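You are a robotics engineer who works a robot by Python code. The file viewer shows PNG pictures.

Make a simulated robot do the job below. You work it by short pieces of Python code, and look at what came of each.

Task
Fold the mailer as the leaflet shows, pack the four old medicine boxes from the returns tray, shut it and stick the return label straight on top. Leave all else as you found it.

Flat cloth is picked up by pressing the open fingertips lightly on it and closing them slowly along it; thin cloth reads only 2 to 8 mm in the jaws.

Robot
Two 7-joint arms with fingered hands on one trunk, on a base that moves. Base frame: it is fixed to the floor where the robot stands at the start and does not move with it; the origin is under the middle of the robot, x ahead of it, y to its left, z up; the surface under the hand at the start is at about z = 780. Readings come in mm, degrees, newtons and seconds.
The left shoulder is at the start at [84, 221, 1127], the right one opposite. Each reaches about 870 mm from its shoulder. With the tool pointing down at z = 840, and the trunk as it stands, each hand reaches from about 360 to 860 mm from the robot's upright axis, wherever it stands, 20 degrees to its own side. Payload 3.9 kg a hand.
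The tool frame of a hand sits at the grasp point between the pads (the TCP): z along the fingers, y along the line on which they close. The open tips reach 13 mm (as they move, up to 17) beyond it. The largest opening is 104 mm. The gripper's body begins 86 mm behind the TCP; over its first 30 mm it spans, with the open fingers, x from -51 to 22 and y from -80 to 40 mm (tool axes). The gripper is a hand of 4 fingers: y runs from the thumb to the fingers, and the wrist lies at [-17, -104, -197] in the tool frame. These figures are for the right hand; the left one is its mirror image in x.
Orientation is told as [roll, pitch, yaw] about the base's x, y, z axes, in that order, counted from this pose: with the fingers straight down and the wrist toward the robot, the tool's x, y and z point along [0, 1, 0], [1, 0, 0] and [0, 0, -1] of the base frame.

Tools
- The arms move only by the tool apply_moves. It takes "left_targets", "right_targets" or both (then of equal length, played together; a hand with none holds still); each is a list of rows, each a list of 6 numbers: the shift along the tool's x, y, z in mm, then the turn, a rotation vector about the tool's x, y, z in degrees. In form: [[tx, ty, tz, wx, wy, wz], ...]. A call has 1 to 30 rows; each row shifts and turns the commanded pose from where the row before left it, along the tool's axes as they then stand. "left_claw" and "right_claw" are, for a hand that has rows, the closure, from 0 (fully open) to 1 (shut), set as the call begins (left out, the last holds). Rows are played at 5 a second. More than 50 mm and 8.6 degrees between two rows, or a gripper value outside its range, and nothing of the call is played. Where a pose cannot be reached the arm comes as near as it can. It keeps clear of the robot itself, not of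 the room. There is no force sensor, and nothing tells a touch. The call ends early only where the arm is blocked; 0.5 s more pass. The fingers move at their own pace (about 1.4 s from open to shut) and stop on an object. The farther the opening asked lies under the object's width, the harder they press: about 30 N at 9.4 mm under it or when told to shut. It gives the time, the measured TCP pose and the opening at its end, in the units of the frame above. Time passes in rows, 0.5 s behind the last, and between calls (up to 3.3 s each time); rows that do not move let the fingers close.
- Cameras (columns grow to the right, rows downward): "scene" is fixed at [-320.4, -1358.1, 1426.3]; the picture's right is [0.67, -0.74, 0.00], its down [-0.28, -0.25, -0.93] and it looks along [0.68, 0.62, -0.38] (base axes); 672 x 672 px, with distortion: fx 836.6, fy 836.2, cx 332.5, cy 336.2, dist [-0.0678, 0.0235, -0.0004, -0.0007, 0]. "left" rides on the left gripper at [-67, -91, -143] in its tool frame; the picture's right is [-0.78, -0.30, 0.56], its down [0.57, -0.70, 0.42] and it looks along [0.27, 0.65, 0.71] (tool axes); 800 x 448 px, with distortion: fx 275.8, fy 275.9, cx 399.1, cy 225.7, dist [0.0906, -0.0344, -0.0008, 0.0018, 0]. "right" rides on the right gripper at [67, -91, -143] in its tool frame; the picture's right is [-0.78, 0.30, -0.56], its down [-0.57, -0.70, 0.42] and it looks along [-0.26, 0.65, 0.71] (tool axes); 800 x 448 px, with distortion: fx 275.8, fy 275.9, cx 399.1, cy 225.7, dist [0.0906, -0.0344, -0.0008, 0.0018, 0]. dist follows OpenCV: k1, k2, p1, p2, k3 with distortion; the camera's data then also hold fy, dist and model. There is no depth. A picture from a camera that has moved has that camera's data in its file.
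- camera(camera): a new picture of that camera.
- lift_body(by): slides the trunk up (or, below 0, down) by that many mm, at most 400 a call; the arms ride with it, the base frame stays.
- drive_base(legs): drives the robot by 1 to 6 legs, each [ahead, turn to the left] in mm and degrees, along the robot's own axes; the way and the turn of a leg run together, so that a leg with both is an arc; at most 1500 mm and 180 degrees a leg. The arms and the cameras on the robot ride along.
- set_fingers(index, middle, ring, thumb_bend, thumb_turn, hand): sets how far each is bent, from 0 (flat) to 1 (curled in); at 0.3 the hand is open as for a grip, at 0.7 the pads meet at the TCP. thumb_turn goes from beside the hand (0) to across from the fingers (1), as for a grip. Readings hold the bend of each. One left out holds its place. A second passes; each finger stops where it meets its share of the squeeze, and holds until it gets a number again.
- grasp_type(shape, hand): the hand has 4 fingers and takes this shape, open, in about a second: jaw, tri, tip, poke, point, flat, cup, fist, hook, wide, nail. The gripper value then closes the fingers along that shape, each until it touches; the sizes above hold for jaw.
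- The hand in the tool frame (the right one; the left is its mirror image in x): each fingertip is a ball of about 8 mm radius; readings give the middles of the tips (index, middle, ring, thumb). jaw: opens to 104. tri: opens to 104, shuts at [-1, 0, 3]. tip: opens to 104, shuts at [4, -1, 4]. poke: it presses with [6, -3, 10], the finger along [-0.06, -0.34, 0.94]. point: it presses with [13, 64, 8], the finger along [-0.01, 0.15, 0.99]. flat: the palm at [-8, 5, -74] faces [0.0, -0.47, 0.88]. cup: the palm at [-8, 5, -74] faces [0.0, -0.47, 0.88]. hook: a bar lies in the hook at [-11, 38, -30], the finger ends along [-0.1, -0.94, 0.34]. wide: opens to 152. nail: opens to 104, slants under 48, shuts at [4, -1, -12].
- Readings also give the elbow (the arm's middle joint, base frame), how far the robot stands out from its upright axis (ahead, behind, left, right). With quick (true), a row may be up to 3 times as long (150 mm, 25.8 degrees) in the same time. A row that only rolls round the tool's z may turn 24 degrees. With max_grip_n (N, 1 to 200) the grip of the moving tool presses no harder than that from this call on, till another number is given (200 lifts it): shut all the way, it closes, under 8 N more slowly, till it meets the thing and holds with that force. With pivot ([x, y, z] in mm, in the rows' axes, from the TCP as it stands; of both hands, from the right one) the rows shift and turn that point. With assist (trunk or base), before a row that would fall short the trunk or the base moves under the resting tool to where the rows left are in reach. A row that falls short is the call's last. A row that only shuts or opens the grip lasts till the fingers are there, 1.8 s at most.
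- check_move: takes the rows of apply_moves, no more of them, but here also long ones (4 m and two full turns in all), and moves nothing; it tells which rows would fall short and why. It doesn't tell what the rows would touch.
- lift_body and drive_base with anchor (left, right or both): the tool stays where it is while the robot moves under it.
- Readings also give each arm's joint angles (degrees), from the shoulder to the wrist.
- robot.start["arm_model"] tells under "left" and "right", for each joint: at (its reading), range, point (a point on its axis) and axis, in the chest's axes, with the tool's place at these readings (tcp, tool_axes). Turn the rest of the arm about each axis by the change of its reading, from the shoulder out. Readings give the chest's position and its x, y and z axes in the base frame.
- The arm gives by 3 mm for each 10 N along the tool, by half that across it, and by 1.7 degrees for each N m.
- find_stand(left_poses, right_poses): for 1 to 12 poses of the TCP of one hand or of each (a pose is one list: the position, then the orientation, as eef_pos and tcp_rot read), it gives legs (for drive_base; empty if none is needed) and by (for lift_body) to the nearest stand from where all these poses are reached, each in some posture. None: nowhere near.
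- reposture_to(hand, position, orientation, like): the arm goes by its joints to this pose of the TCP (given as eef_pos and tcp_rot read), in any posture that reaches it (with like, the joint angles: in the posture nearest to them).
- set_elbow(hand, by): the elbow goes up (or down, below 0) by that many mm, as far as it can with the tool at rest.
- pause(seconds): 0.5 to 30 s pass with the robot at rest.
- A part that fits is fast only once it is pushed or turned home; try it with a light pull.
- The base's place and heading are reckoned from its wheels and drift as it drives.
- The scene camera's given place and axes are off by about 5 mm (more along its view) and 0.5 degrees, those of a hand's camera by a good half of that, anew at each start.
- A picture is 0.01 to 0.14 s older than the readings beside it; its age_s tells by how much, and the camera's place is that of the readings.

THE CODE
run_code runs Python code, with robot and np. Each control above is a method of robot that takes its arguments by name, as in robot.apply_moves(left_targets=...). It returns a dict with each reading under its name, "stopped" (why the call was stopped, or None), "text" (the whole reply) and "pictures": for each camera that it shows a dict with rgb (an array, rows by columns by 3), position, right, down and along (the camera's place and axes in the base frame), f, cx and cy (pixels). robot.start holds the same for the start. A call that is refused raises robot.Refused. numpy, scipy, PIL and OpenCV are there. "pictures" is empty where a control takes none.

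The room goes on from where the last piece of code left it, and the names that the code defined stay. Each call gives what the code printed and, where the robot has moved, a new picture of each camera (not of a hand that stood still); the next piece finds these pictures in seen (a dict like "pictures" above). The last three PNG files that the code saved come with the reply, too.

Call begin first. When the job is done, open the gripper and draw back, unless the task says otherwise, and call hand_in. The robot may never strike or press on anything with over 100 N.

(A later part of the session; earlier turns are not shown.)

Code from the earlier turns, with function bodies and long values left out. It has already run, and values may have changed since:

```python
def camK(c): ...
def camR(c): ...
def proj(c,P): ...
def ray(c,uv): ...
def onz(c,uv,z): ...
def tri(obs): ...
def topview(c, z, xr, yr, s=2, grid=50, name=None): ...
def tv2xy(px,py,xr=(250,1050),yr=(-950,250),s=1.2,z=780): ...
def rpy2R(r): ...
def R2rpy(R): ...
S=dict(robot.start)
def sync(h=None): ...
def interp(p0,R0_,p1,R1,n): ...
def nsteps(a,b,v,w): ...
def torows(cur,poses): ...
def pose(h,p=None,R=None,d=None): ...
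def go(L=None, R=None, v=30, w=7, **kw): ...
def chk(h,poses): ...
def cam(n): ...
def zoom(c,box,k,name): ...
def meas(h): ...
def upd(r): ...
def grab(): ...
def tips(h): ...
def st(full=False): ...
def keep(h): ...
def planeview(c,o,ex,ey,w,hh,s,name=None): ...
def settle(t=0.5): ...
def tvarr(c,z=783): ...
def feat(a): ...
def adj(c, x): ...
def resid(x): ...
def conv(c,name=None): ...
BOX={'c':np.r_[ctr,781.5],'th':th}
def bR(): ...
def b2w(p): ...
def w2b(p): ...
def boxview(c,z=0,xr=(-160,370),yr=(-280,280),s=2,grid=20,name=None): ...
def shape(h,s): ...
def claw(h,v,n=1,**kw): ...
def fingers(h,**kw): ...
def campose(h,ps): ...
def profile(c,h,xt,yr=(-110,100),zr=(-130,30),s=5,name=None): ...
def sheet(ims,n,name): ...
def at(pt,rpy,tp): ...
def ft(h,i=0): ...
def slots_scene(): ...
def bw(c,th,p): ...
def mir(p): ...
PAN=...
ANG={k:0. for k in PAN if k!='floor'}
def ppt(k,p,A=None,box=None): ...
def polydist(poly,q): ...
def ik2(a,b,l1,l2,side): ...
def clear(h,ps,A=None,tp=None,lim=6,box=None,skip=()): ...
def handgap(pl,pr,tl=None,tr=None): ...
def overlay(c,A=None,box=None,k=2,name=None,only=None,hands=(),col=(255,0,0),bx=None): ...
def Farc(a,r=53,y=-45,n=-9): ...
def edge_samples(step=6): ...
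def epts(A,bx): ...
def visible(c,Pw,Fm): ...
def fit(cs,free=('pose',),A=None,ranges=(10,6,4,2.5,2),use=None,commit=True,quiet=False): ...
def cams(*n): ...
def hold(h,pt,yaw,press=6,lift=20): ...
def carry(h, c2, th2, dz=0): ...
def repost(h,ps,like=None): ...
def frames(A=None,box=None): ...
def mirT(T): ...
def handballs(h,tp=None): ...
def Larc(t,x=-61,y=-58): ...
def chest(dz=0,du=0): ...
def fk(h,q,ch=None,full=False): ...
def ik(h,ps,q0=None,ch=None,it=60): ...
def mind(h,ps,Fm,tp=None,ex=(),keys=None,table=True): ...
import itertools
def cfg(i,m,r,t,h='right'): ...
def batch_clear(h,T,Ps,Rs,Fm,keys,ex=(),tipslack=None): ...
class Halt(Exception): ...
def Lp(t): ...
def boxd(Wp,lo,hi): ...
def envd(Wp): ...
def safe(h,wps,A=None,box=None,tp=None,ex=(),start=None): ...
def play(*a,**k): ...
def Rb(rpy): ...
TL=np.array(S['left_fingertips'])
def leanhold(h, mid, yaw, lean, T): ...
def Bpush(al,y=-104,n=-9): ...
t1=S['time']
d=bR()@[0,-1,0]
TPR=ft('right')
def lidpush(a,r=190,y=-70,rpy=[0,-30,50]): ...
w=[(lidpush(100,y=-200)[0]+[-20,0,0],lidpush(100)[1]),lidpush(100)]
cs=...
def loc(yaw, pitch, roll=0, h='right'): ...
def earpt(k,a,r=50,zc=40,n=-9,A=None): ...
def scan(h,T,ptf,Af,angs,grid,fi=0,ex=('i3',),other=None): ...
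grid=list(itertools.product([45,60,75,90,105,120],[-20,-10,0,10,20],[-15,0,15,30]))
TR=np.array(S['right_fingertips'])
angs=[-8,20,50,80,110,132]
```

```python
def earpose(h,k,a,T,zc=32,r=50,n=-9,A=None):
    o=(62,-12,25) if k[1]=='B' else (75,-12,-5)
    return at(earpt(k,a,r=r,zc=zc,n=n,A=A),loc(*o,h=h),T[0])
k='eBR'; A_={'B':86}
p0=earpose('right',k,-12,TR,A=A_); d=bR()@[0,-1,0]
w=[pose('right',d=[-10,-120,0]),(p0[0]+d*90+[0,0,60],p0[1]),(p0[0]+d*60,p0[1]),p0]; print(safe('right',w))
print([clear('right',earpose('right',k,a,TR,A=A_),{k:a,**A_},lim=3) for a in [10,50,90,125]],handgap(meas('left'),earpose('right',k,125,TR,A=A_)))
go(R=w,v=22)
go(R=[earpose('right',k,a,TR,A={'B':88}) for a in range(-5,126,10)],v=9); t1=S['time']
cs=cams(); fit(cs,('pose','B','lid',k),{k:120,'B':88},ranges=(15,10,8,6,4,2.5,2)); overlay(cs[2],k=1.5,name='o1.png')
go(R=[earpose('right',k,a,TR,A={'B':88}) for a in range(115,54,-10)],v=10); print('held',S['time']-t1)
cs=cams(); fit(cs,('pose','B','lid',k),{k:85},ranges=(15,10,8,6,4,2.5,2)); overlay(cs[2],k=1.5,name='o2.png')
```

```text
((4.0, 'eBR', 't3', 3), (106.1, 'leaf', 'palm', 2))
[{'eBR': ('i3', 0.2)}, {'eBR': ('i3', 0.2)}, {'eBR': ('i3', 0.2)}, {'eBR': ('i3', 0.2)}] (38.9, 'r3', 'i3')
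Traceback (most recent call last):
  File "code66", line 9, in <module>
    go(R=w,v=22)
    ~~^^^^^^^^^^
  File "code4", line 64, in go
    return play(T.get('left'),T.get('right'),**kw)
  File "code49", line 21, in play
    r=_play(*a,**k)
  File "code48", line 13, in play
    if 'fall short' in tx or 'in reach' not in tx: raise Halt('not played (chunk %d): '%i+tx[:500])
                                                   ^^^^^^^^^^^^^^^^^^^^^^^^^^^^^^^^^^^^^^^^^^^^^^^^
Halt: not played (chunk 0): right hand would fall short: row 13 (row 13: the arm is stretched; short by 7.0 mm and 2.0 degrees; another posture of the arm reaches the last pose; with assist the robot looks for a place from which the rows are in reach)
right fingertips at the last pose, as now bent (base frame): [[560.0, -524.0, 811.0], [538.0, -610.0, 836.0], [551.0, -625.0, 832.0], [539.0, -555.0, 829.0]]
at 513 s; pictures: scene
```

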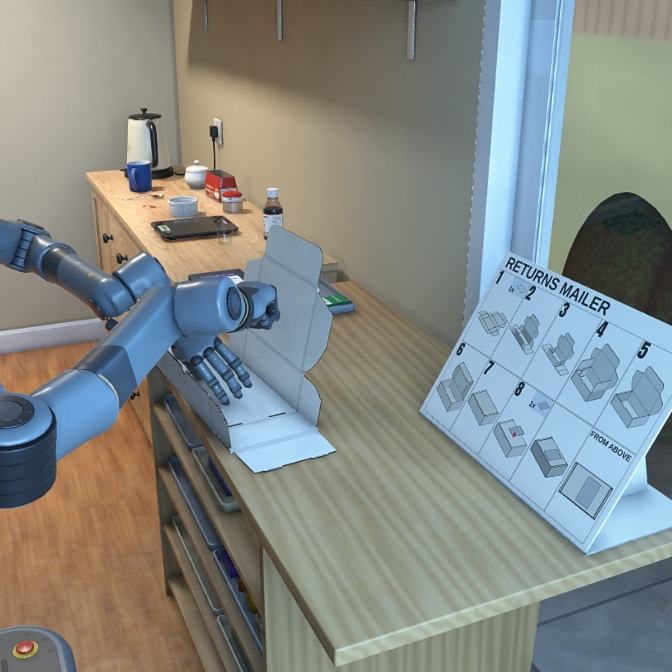

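```python
def earpose(h,k,a,T,zc=32,r=50,n=-9,A=None):
    o=(np.interp(a,[0,60],[50,58]),np.interp(a,[0,60],[-5,-12]),27) if k[1]=='B' else (75,-12,-5)
    return at(earpt(k,a,r=r,zc=zc,n=n,A=A),loc(*o,h=h),T[0])
p0=earpose('right',k,-12,TR,A=A_)
w=[pose('right',d=[-20,-130,0]),(p0[0]+d*60+[-40,0,60],p0[1]),(p0[0]+d*42,p0[1]),p0]; print(safe('right',w))
print([clear('right',earpose('right',k,a,TR,A=A_),{k:a,**A_},lim=3) for a in [10,50,90,125]],[ik('right',x)[0][3] for x in w])
go(R=w,v=22)
go(R=[earpose('right',k,a,TR,A={'B':88}) for a in range(-5,126,10)],v=9); t1=S['time']
cs=cams(); fit(cs,('pose','B','lid',k),{k:120,'B':88},ranges=(15,10,8,6,4,2.5,2)); overlay(cs[2],k=1.5,name='o1.png')
go(R=[earpose('right',k,a,TR,A={'B':88}) for a in range(115,54,-10)],v=10); print('held',S['time']-t1)
cs=cams(); fit(cs,('pose','B','lid',k),{k:85},ranges=(15,10,8,6,4,2.5,2)); overlay(cs[2],k=1.5,name='o2.png')
```

```text
((0.1, 'eBR', 't3', 3), (119.2, 'leaf', 'palm', 2))
[{'eBR': ('i3', 0.2)}, {'eBR': ('i3', 0.2)}, {'eBR': ('i3', 0.2)}, {'eBR': ('i3', 0.2)}] [np.float64(122.68177099660561), np.float64(74.57732545364502), np.float64(57.16754974959588), np.float64(64.96335701669385)]
fit [ 613.1 -102.8  781.5] 6.64 {'B': np.float64(87.7), 'lid': np.float64(2.5), 'eBR': np.float64(123.3)} n 504 {'B': 2, 'lid': 6, 'eBR': 11} med 0.47
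held 5.7999999999999545
fit [ 612.5 -103.3  781.5] 6.51 {'B': np.float64(85.9), 'lid': np.float64(-0.9), 'eBR': np.float64(92.4)} n 575 {'B': 3, 'lid': 5, 'eBR': 24} med 0.37
at 531 s; pictures: scene, right, o1.png, o2.png
```

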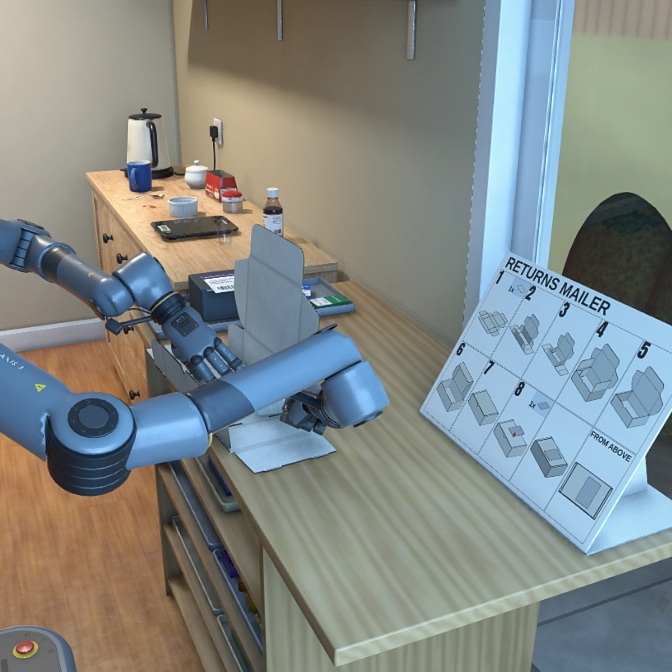

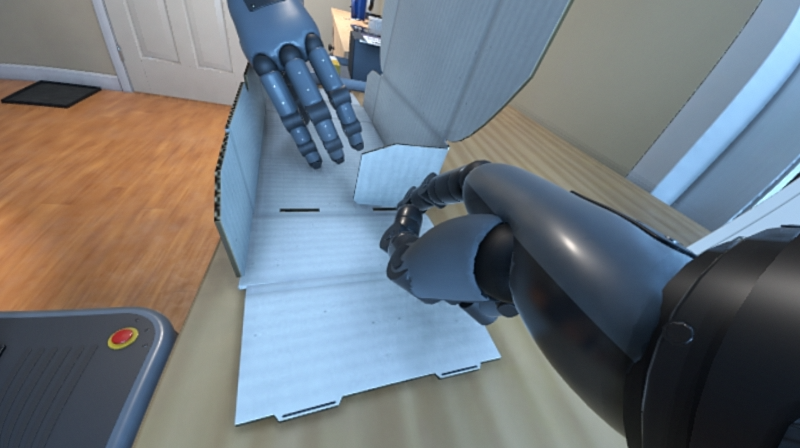

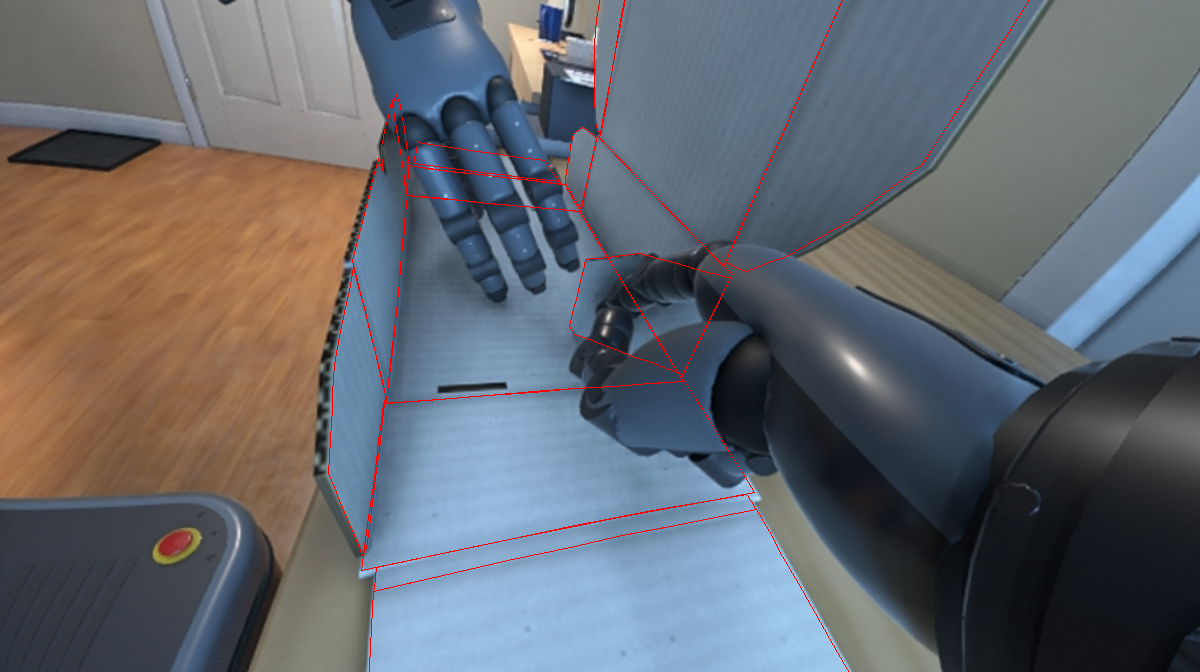

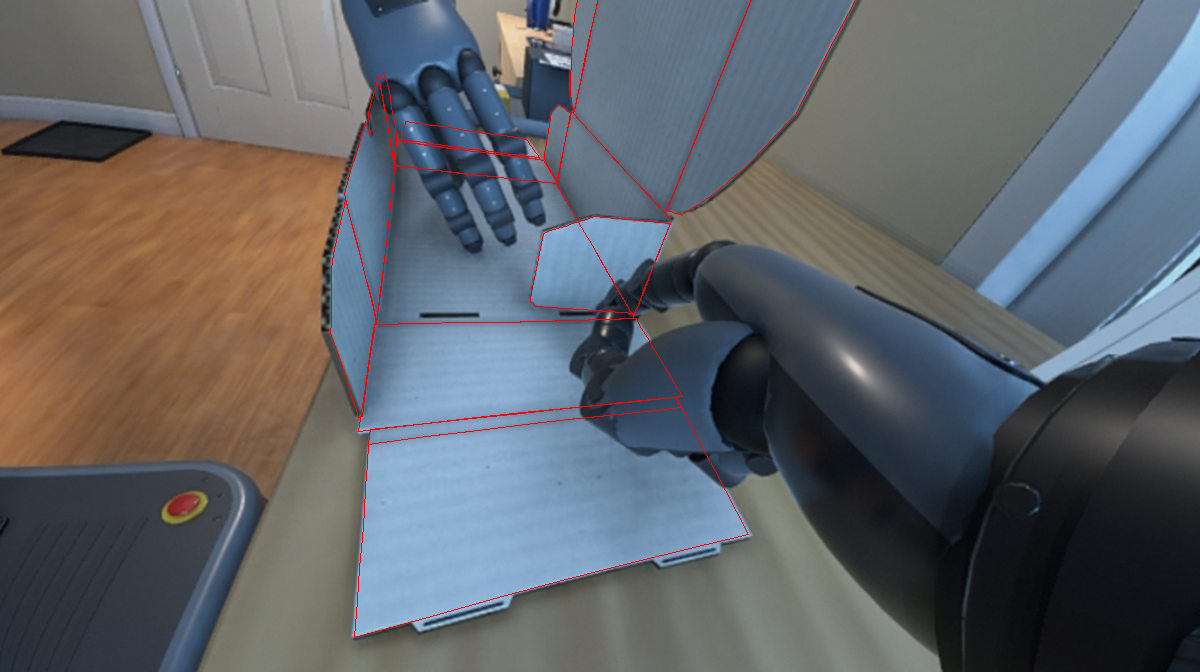

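```python
go(R=pose('right',d=d*50+[-30,0,50]),v=20)
go(L=pose('left',d=[0,0,18]),v=8)
HL=leanhold('left',(22,25),-84,7,TL); print(clear('left',HL,{'F':130},lim=15),w2b(HL[0]+TL@HL[1].T))
go(L=(HL[0]+[0,0,12],HL[1]),v=12); go(L=(HL[0]+[0,0,-6],HL[1]),v=5)
cs=cams(); fit(cs,('pose','F'))
OR=[0,-22,40]
def Fp(a): return at(Farc(a,r=54,y=-45),OR,TR[0])
w=[(Fp(70)[0]+[-10,-150,90],Fp(70)[1]),(Fp(70)[0]+[-10,-20,50],Fp(70)[1]),Fp(72)]; print(safe('right',w),[clear('right',Fp(a),{'F':a},lim=5) for a in [90,125]])
go(R=w,v=22)
go(R=[Fp(a) for a in range(80,126,5)],v=8); t1=S['time']
cs=cams('scene','left'); fit(cs,('pose','F'),{'F':122}); settle(4); print(S['time']-t1)
go(R=[Fp(a) for a in range(115,69,-9)],v=10)
cs=cams('scene','left'); fit(cs,('pose','F'),{'F':90}); overlay(cs[1],k=1.5,name='o2.png')
```

```text
{'floor': ('t3', 0.8), 'B': ('r3', -1.4), 'lid': ('r1', 8.0), 'table': ('t3', 2.3)} [[ 22.4 -34.1   9. ]
 [ 45.2 -34.8  10.9]
 [ 68.5 -32.8  18.2]
 [ 21.6  84.1  10. ]]
fit [ 613.5 -101.6  781.5] 6.55 {'F': np.float64(86.0)} n 552 {'F': 83} med 0.39
((12.5, 'F', 'i3', 2), (221.1, 'leaf', 'palm', 0)) [{'F': ('i3', -0.3)}, {'F': ('i3', -0.3)}]
Traceback (most recent call last):
  File "code68", line 10, in <module>
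    go(R=w,v=22)
    ~~^^^^^^^^^^
  File "code4", line 64, in go
    return play(T.get('left'),T.get('right'),**kw)
  File "code49", line 21, in play
    r=_play(*a,**k)
  File "code48", line 13, in play
    if 'fall short' in tx or 'in reach' not in tx: raise Halt('not played (chunk %d): '%i+tx[:500])
                                                   ^^^^^^^^^^^^^^^^^^^^^^^^^^^^^^^^^^^^^^^^^^^^^^^^
Halt: not played (chunk 0): right hand would fall short: row 8, 9, 10, 11, 12, 13, 14, 15 (row 8: joint 1, 4 at its end (1 is at the shoulder); short by 22.0 mm and 5.0 degrees; another posture of the arm reaches the last pose; with assist the robot looks for a place from which the rows are in reach)
right fingertips at the last pose, as now bent (base frame): [[411.0, -354.0, 829.0], [335.0, -400.0, 855.0], [337.0, -420.0, 859.0], [371.0, -360.0, 841.0]]
at 539 s; pictures: scene, right, left
```

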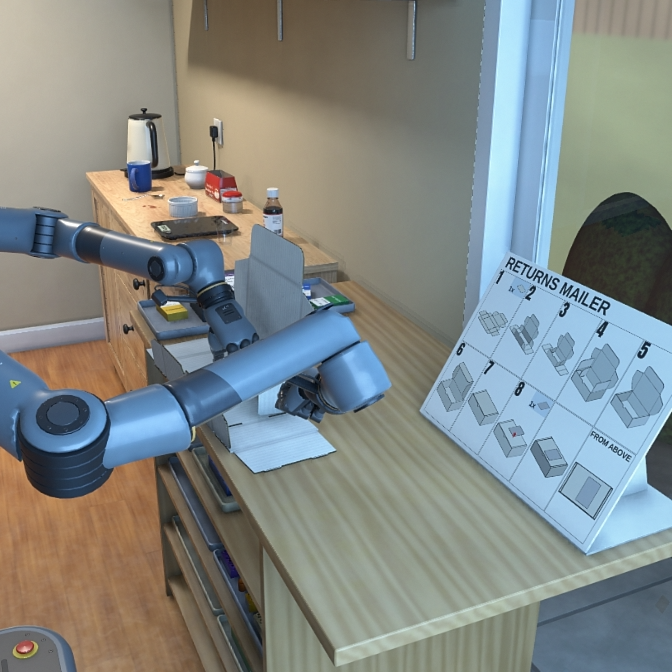

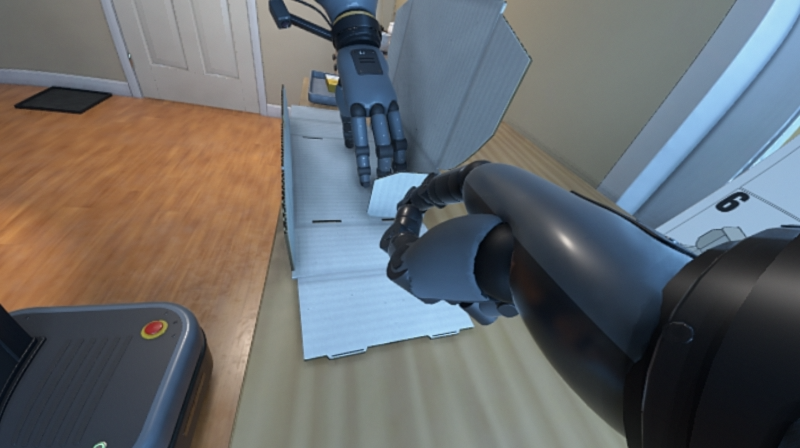

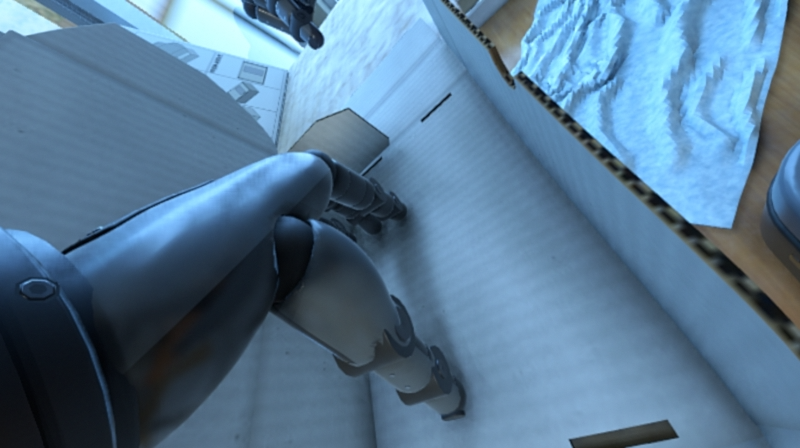

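```python
def trunk(by,holdh=None,holdpose=None,press=6):
    if holdh: go(**{holdh[0].upper():(holdpose[0]+[0,0,8],holdpose[1])},v=7)
    upd(robot.lift_body(by=by,anchor='both')); sync()
    if holdh: go(**{holdh[0].upper():(holdpose[0]+[0,0,-press],holdpose[1])},v=5)
go(R=pose('right',d=[-60,0,20]))
HL=leanhold('left',(17,25),-84,7,TL)
trunk(90,'left',HL); st(True)
w=[(Fp(70)[0]+[10,-150,70],Fp(70)[1]),(Fp(70)[0]+[-5,-20,40],Fp(70)[1]),Fp(72)]; print(safe('right',w))
go(R=w,v=22)
cs=cams('scene','left'); fit(cs,('pose','F'))
go(R=[Fp(a) for a in range(80,126,5)],v=8); t1=S['time']
cs=cams('scene','left'); fit(cs,('pose','F'),{'F':122}); settle(4); print(S['time']-t1)
go(R=[Fp(a) for a in range(115,69,-9)],v=10)
cs=cams('scene','left'); fit(cs,('pose','F'),{'F':90}); overlay(cs[1],k=1.5,name='o2.png')
```

```text
left [635.2 -74.6 790.6] [  7.1  -1.3 -77.6] err [2.1 0.7 3.1] [-0.3 -0.3 -0.2] w 100.5 jaw [0.32, 0.3, 0.3, 0.29, 0.98]
   joints [50.5, 46.9, -65.3, 100.1, 73.6, -44.4, -24.1] elbow [ 361.3  274.8 1053.6] 
   tips [[637.0, -135.4, 788.6], [658.8, -130.2, 789.6], [682.2, -126.4, 797.3], [622.1, -15.2, 788.4]]
right [ 570.6 -353.9  866.6] [ 27.2 -11.7  63.5] err [ 0.5 -0.7  1.5] [ 0.1 -0.2  0.1] w 0.0 point [0.29, 1.0, 1.0, 0.99, 0.88]
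   joints [25.3, 68.0, -27.2, 93.8, 124.5, -72.2, -44.3] elbow [ 262.8 -586.4 1068.2] 
   tips [[587.0, -294.9, 885.3], [595.3, -383.5, 909.2], [611.7, -393.9, 904.3], [577.5, -331.9, 902.3]]
t 544.3 base [15.9, -131.3, -23.0] chest [  68.7 -115.  1159.9] stopped None
((12.5, 'F', 'i3', 2), (282.5, 'leaf', 'palm', 0))
fit [ 613.  -102.   781.5] 6.44 {'F': np.float64(86.1)} n 452 {'F': 58} med 0.35
fit [ 613.2 -101.1  781.5] 6.46 {'F': np.float64(124.3)} n 390 {'F': 60} med 0.28
5.900000000000091
fit [ 612.7 -102.8  781.5] 6.35 {'F': np.float64(94.0)} n 489 {'F': 73} med 0.49
at 563 s; pictures: scene, right, left, o2.png
```

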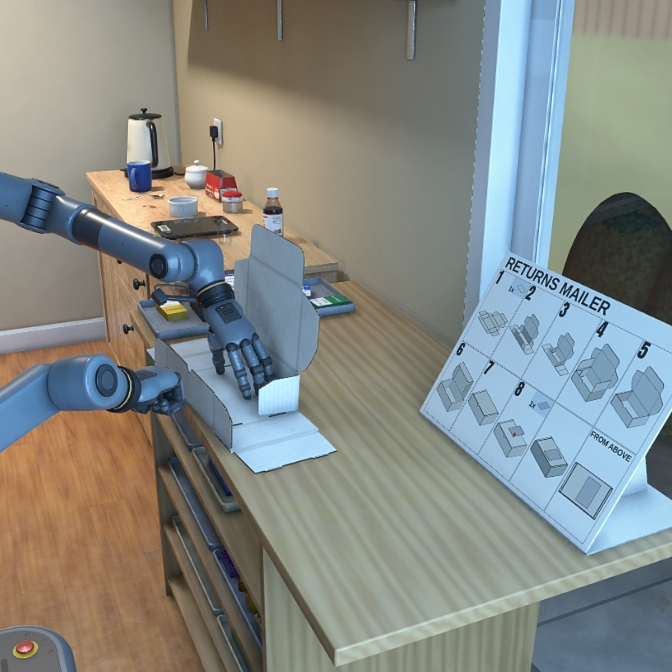

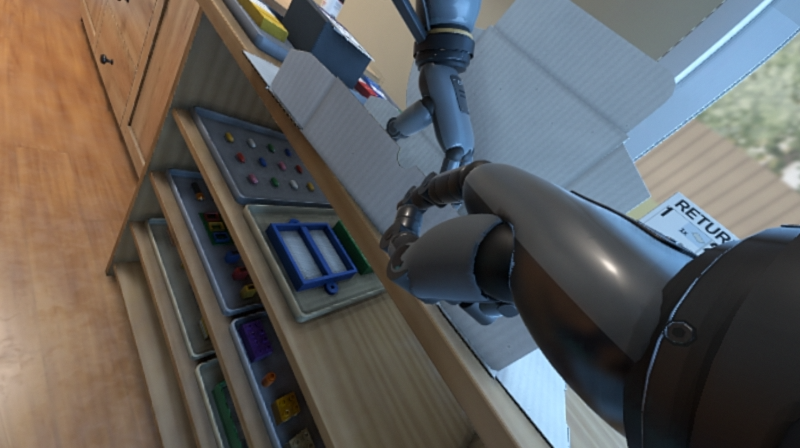

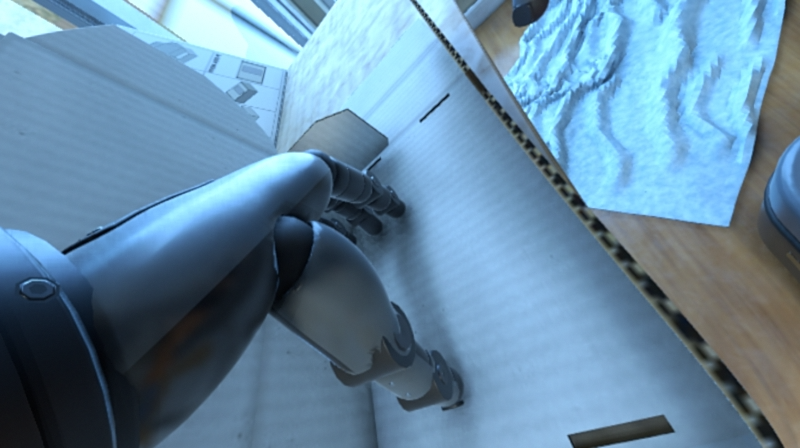

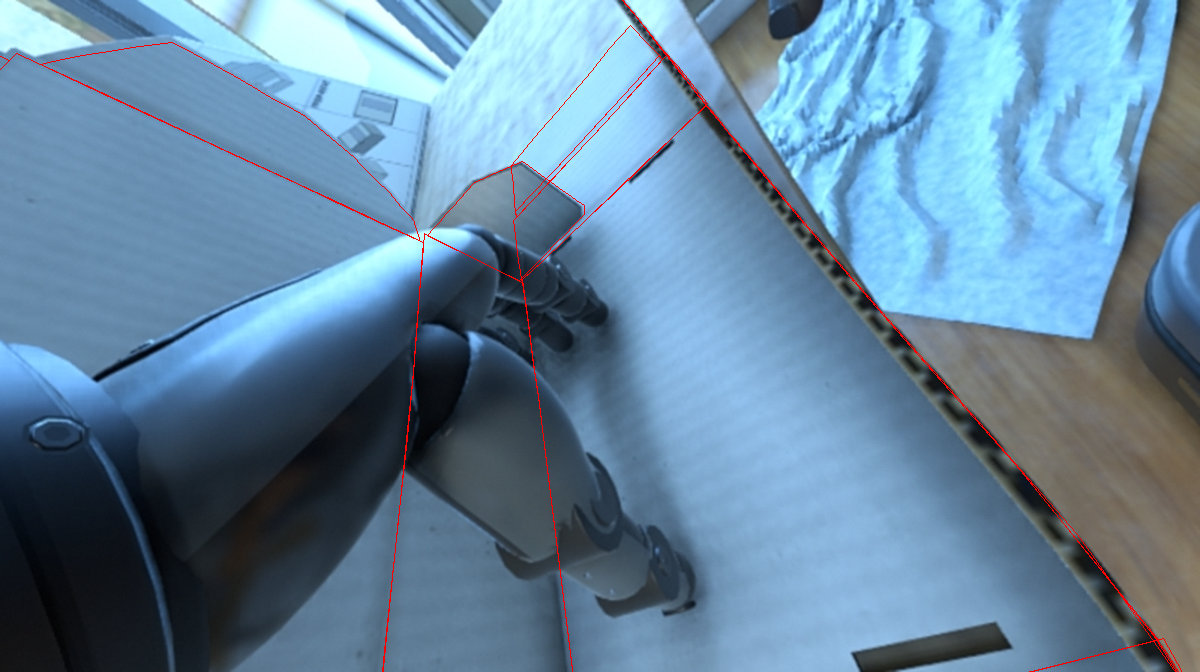

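```python
k='eFR'; A_={'F':90}; d=bR()@[0,-1,0]
p0=earpose('right',k,-14,TR,A=A_)
w=[pose('right',d=[-5,-40,10]),(p0[0]+[-12,0,15],p0[1]),p0]; print(safe('right',w))
print([clear('right',earpose('right',k,a,TR,A=A_),{k:a,**A_},lim=3) for a in [10,50,90,125]],handgap(meas('left'),earpose('right',k,125,TR,A=A_)))
go(R=w,v=18)
go(R=[earpose('right',k,a,TR,A=A_) for a in range(-5,126,10)],v=9); t1=S['time']
cs=cams('right','left'); fit(cs,('pose','F',k),{k:122,'F':88},ranges=(15,10,8,6,4,2.5,2)); settle(2)
print('held',S['time']-t1); go(R=[earpose('right',k,a,TR,A=A_) for a in range(115,54,-10)],v=10)
cs=cams(); fit(cs,('pose','F','B','lid',k,'eBR'),{k:90},ranges=(15,10,8,6,4,2.5,2)); overlay(cs[2],k=1.5,name='o2.png');overlay(cs[1],k=1.5,name='o1.png'); st(True)
```

```text
((14.5, 'eFR', 'i3', 2), (313.7, 'leaf', 'r1', 2))
[{'eFR': ('i3', 0.3)}, {'eFR': ('i3', -0.4)}, {'eFR': ('i3', -0.8)}, {'eFR': ('i3', -0.8)}] (60.2, 'i2', 'i3')
fit [ 615.6 -104.1  781.5] 6.5 {'F': np.float64(88.5), 'eFR': np.float64(127.5)} n 313 {'F': 57, 'eFR': 38} med 0.4
held 4.099999999999909
fit [ 615.4 -104.3  781.5] 6.5 {'F': np.float64(87.8), 'B': np.float64(91.0), 'lid': np.float64(-7.7), 'eFR': np.float64(99.2), 'eBR': np.float64(92.7)} n 549 {'F': 55, 'B': 0, 'lid': 5, 'eFR': 47, 'eBR': 19} med 0.5
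left [634.9 -74.4 793.4] [  7.2  -1.1 -77.5] err [1.8 0.9 5.9] [-0.  -0.4 -0.1] w 90.6 jaw [0.32, 0.3, 0.3, 0.39, 0.98]
   joints [50.5, 46.6, -65.5, 99.7, 73.4, -44.4, -24.1] elbow [ 361.6  271.4 1053.7] 
   tips [[636.8, -135.2, 791.2], [659.7, -130.5, 791.3], [682.0, -126.1, 800.0], [621.3, -18.5, 791.1]]
right [ 595.7 -319.9  804.4] [ -5.4 -12.   81.5] err [-1.2 -1.2  3.9] [-0.1 -0.4 -0.1] w 0.0 point [0.29, 1.0, 1.0, 0.99, 0.88]
   joints [46.1, 76.3, -79.1, 89.1, -29.0, 39.8, 74.1] elbow [ 292.5 -589.2 1125.7] 
   tips [[592.1, -256.9, 816.2], [598.5, -338.6, 858.6], [616.3, -345.6, 864.6], [580.0, -293.3, 833.6]]
t 580.0 base [16.0, -131.3, -23.0] chest [  67.8 -114.2 1163.1] stopped None
at 582 s; pictures: scene, right, o2.png, o1.png
```

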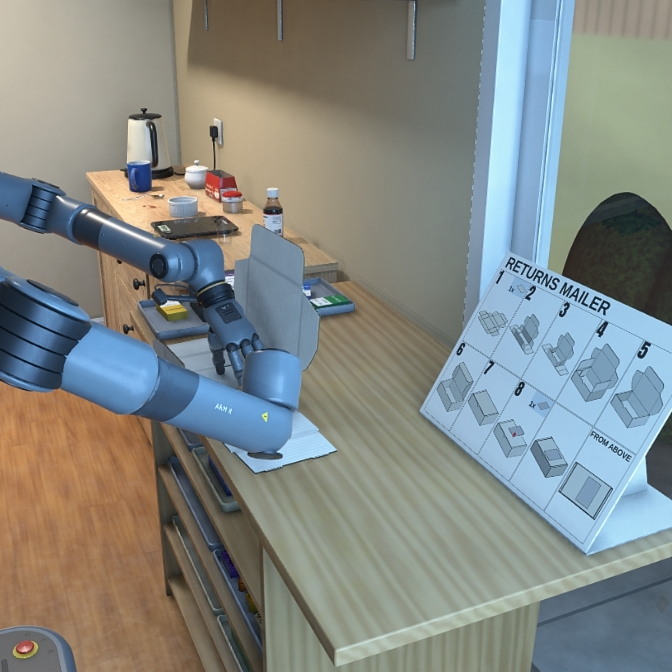

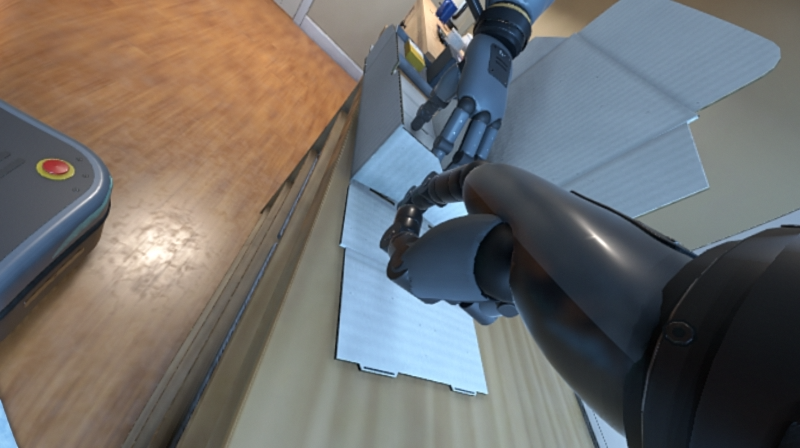

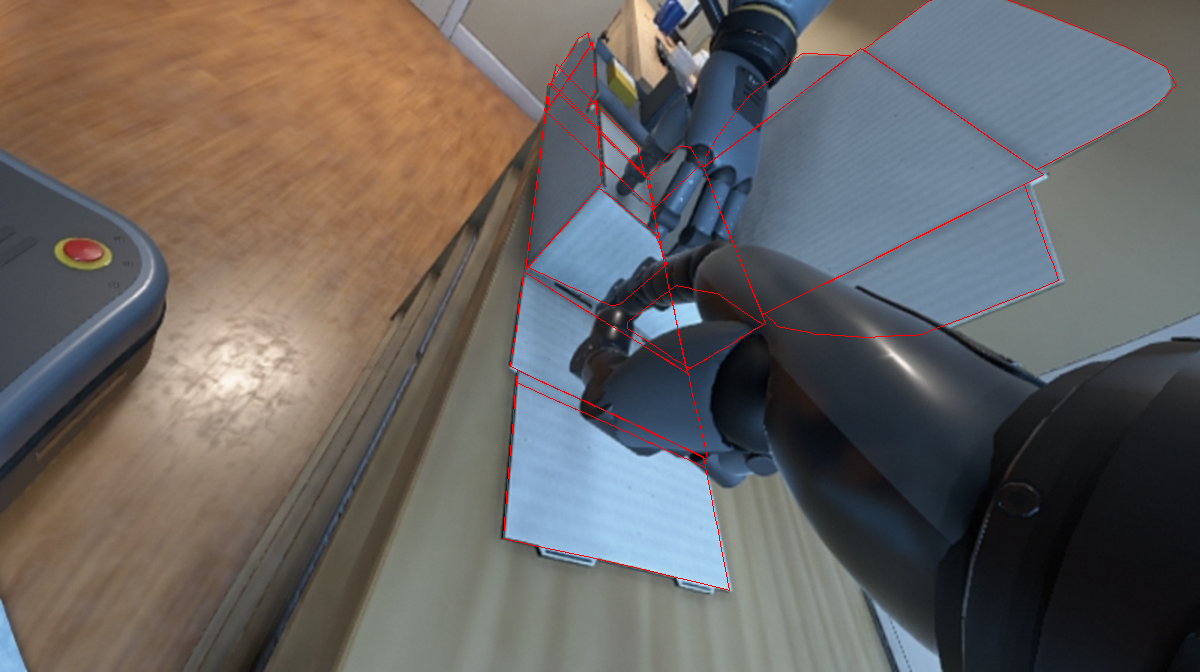

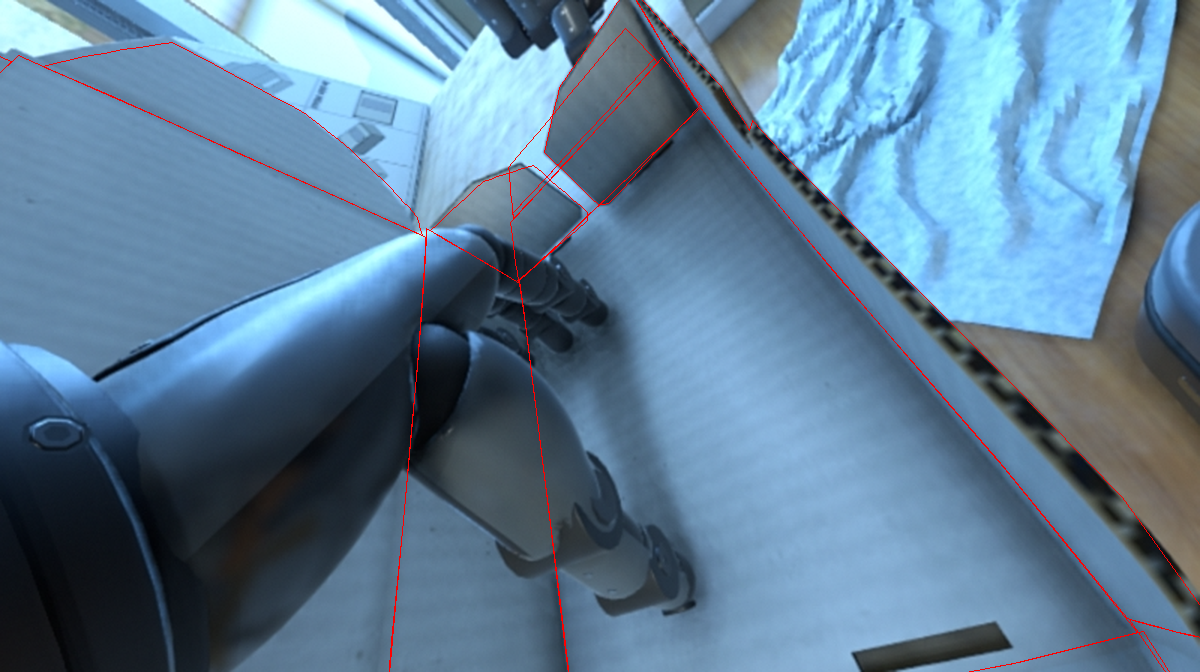

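```python
go(R=pose('right',d=[0,-40,80]),v=20)
repost('right',(np.array([590,-380,940.]),rpy2R([0,0,60])),like=[35,55,-35,100,75,-75,-10]); shape('right','jaw')
go(L=pose('left',d=[0,0,25]),v=10)
w=[pose('left',d=[-8,0,70]),pose('left',p=[570,110,930],R=[0,0,-55])]; print(safe('left',w)); go(L=w,v=20); shape('left','point'); settle(1); st(True)
cs=cams(); fit(cs,('pose','F','B','lid','eFR','eBR','eFL','eBL'),ranges=(10,8,6,4,2.5,2)); overlay(cs[2],k=1.5,name='o2.png');overlay(cs[1],k=1.5,name='o1.png')
TL=np.array(S['left_fingertips']); TR=np.array(S['right_fingertips'])
for k in ['eBL','eFL']:
    ps=[earpose('left',k,a,TL) for a in [-12,20,60,90,125]]; print(k,safe('left',ps,start=ps[0])[1],[ik('left',p_)[0][3] for p_ in ps])
```

```text
((3.9, 'B', 'r3', 0), (109.3, 'tray', 't3', 1))
left [570.5 108.7 931.2] [ -0.1  -0.3 -54.9] err [ 0.5 -1.3  1.2] [-0.3 -0.1  0.1] w 95.9 point [0.3, 1.0, 1.0, 0.99, 0.87]
   joints [39.3, 89.5, -44.6, 126.8, 95.3, -45.4, -11.5] elbow [ 225.9  388.5 1180. ] 
   tips [[596.2, 49.7, 932.8], [575.9, 121.2, 986.7], [590.0, 133.7, 991.5], [573.2, 73.9, 957.9]]
right [ 590.7 -380.7  939. ] [-0.1 -0.2 59.7] err [ 0.7 -0.7 -1. ] [ 0.1 -0.2 -0.3] w 103.5 jaw [0.3, 0.3, 0.3, 0.3, 0.97]
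   joints [15.3, 73.4, -10.4, 117.8, 93.7, -67.3, -25.5] elbow [ 225.7 -606.2 1090.7] 
   tips [[610.0, -324.4, 936.5], [630.6, -335.2, 935.1], [651.8, -347.0, 938.7], [559.3, -432.1, 937.1]]
t 600.0 base [16.0, -131.3, -23.0] chest [  69.2 -114.6 1165.2] stopped None
fit [ 615.  -103.1  781.5] 6.34 {'F': np.float64(90.2), 'B': np.float64(88.1), 'lid': np.float64(-3.5), 'eFR': np.float64(95.9), 'eBR': np.float64(92.5), 'eFL': np.float64(0.3), 'eBL': np.float64(2.0)} n 1001 {'F': 102, 'B': 5, 'lid': 5, 'eFR': 79, 'eBR': 80, 'eFL': 54, 'eBL': 67} med 0.3
eBL (-10.5, 'disp', 'palm', 1) [np.float64(78.55033993647669), np.float64(83.23023652485891), np.float64(85.6161353520152), np.float64(90.51608609405763), np.float64(91.30191319557744)]
eFL (37.8, 'tray', 'r2', 1) [np.float64(128.38014401822323), np.float64(122.9402638269058), np.float64(118.30509419935395), np.float64(117.27601589635158), np.float64(119.04413117193018)]
at 600 s; pictures: scene, right, left, o2.png, o1.png
```

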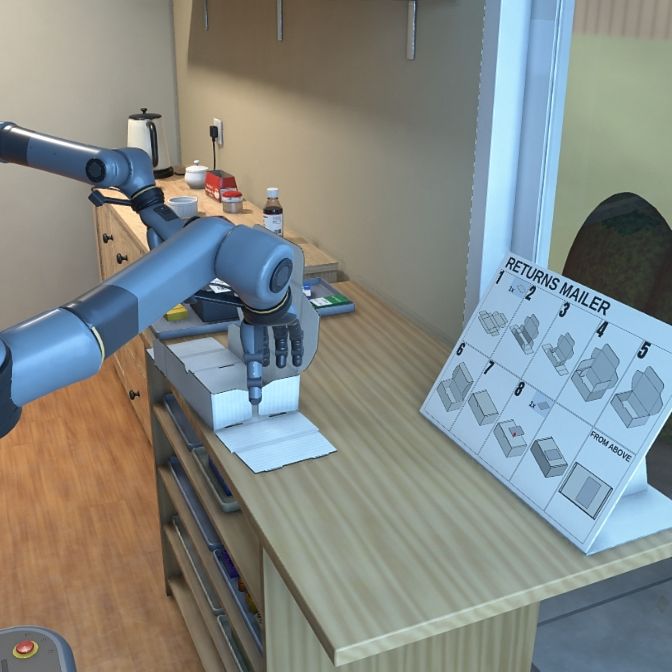

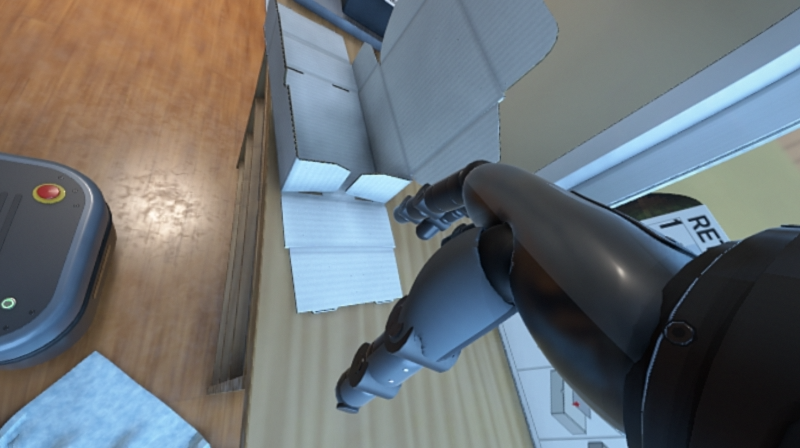

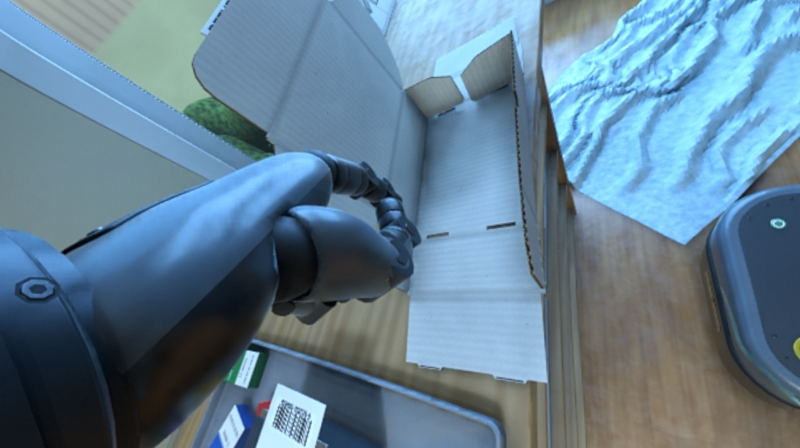

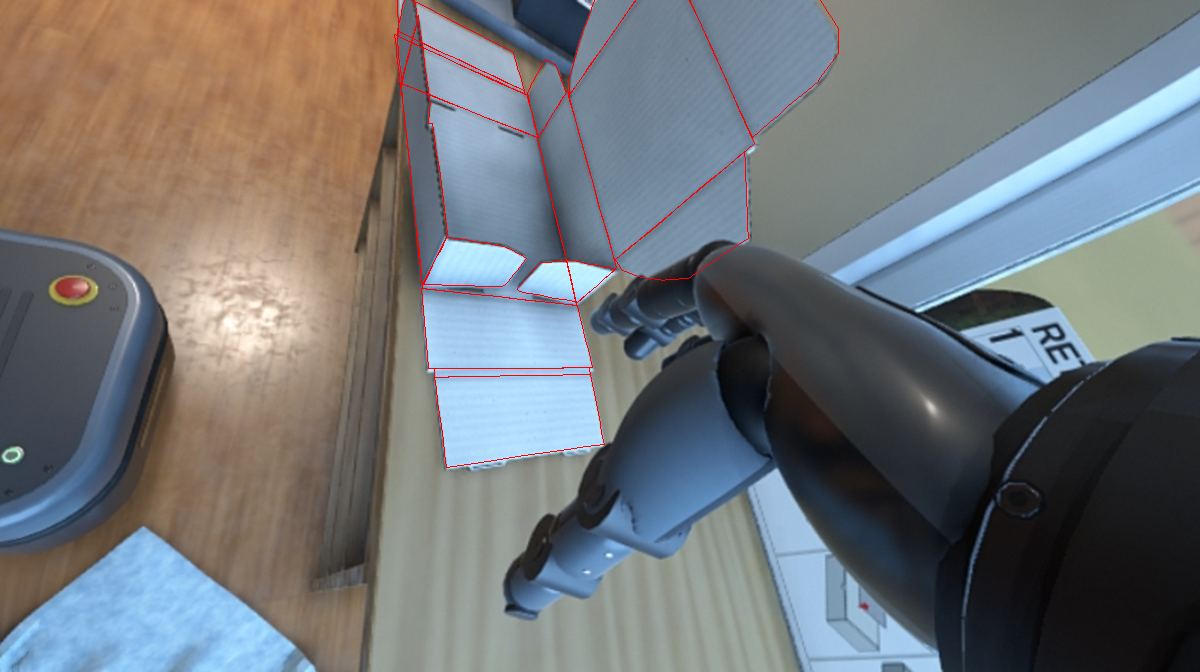

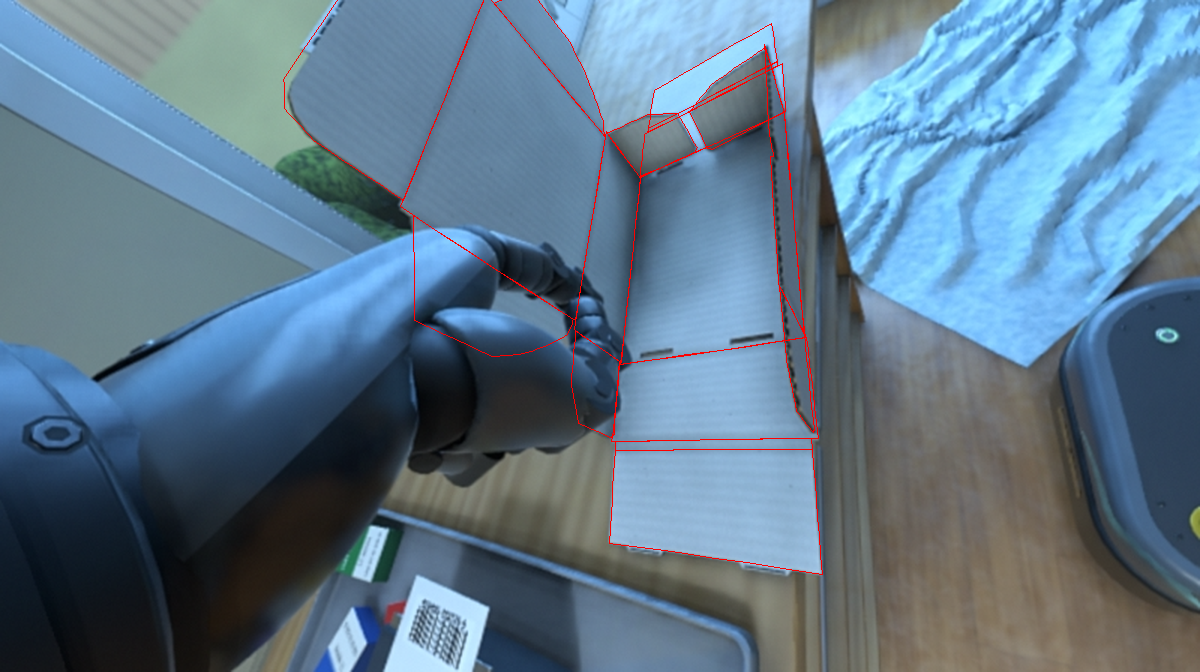

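```python
go(R=pose('right',p=[600,-470,950]),v=25)
OL=[0,-3,0]
p0=at(b2w([10,268,4.5]),OL,TL[0]); print(p0[0]+p0[1]@TL[0]); w=[(p0[0]+[0,0,90],p0[1]),(p0[0]+[0,0,12],p0[1])]; print(safe('left',w+[p0]))
topview(cs[1],800,(540,820),(100,380),s=3,grid=20,name='t.png')
```

```text
[595.3 164.4 786. ]
((-2.0, 'table', 'i3', 2), (-9.6, 'tray', 'm1', 2))
at 601 s; pictures: scene, right, t.png
```

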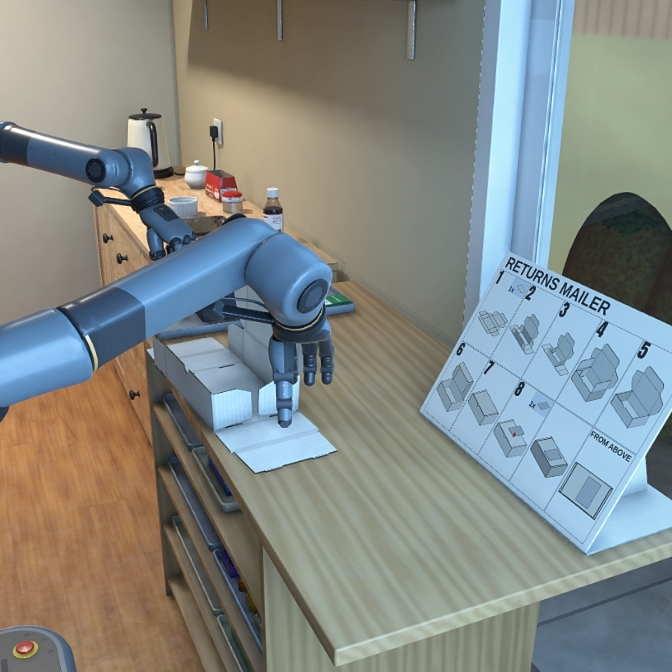

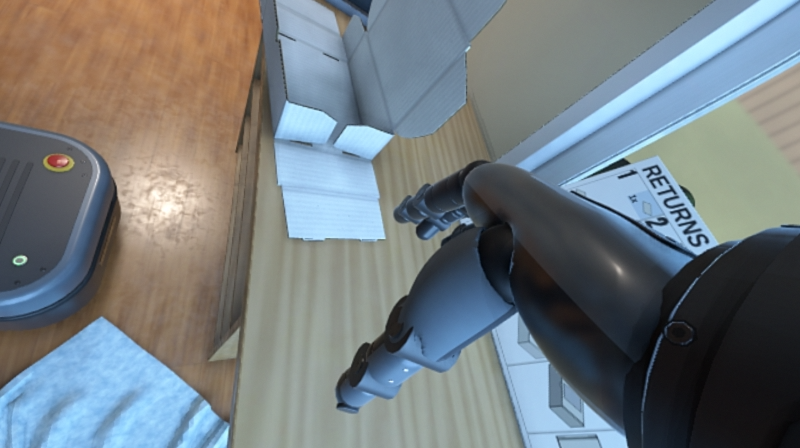

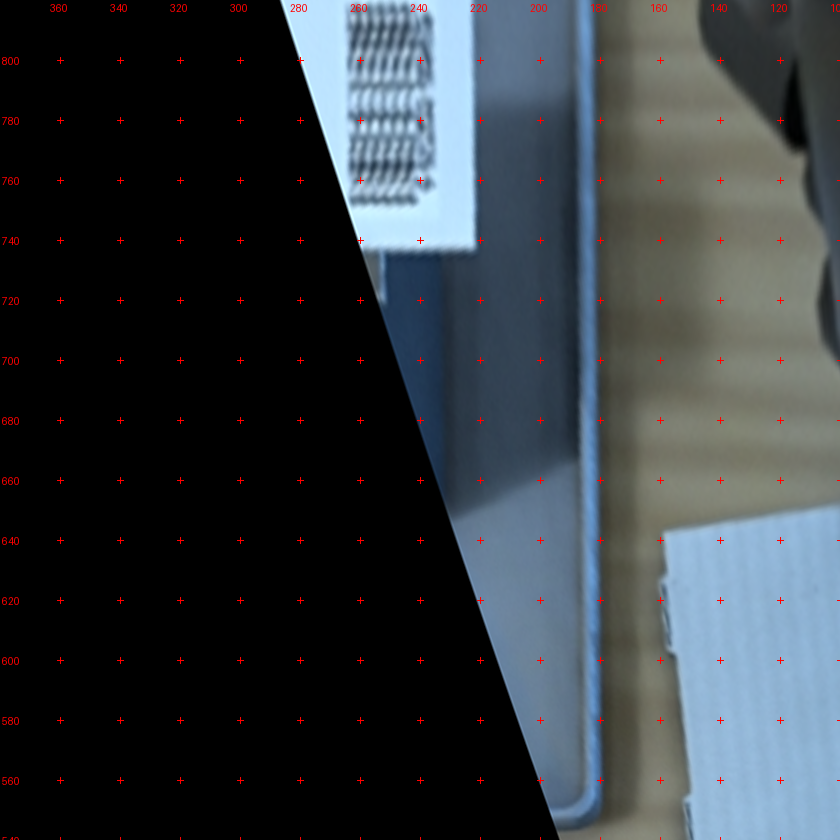

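```python
OL=[14,8,0]
p0=at(b2w([8,267,4.5]),OL,TL[0]); w=[(p0[0]+[0,0,100],p0[1]),(p0[0]+[0,0,12],p0[1])]; print(safe('left',w+[p0]))
go(L=w,v=20); go(L=p0,v=4); print(tips('left')[0])
go(L=pose('left',d=[10,-80,0]),v=6); print(tips('left')[0])
go(L=pose('left',d=[0,6,6]),v=6); go(L=pose('left',d=[0,20,110]),v=20)
BOX['c'][:2]+=[8,-75]
cs=cams(); fit(cs,('pose',),ranges=(20,15,12,10,8,6,4,2.5,2)); fit(cs,('pose','F','B','lid','eFR','eBR','eFL','eBL'),ranges=(8,6,4,2.5,2)); overlay(cs[2],k=1.5,name='o2.png');overlay(cs[1],k=1.5,name='o1.png')
```

```text
((-2.0, 'table', 'i3', 2), (1.1, 'tray', 'm1', 2))
[596.1 163.4 787.8]
[602.9  84.2 787.3]
fit [ 628.9 -175.8  781.5] 7.82 {} n 804 {} med 0.3
fit [ 629.1 -175.8  781.5] 7.78 {'F': np.float64(89.8), 'B': np.float64(87.7), 'lid': np.float64(-2.6), 'eFR': np.float64(95.9), 'eBR': np.float64(92.5), 'eFL': np.float64(-1.6), 'eBL': np.float64(2.4)} n 795 {'F': 75, 'B': 4, 'lid': 1, 'eFR': 58, 'eBR': 48, 'eFL': 61, 'eBL': 77} med 0.3
at 611 s; pictures: scene, left, o2.png, o1.png
```

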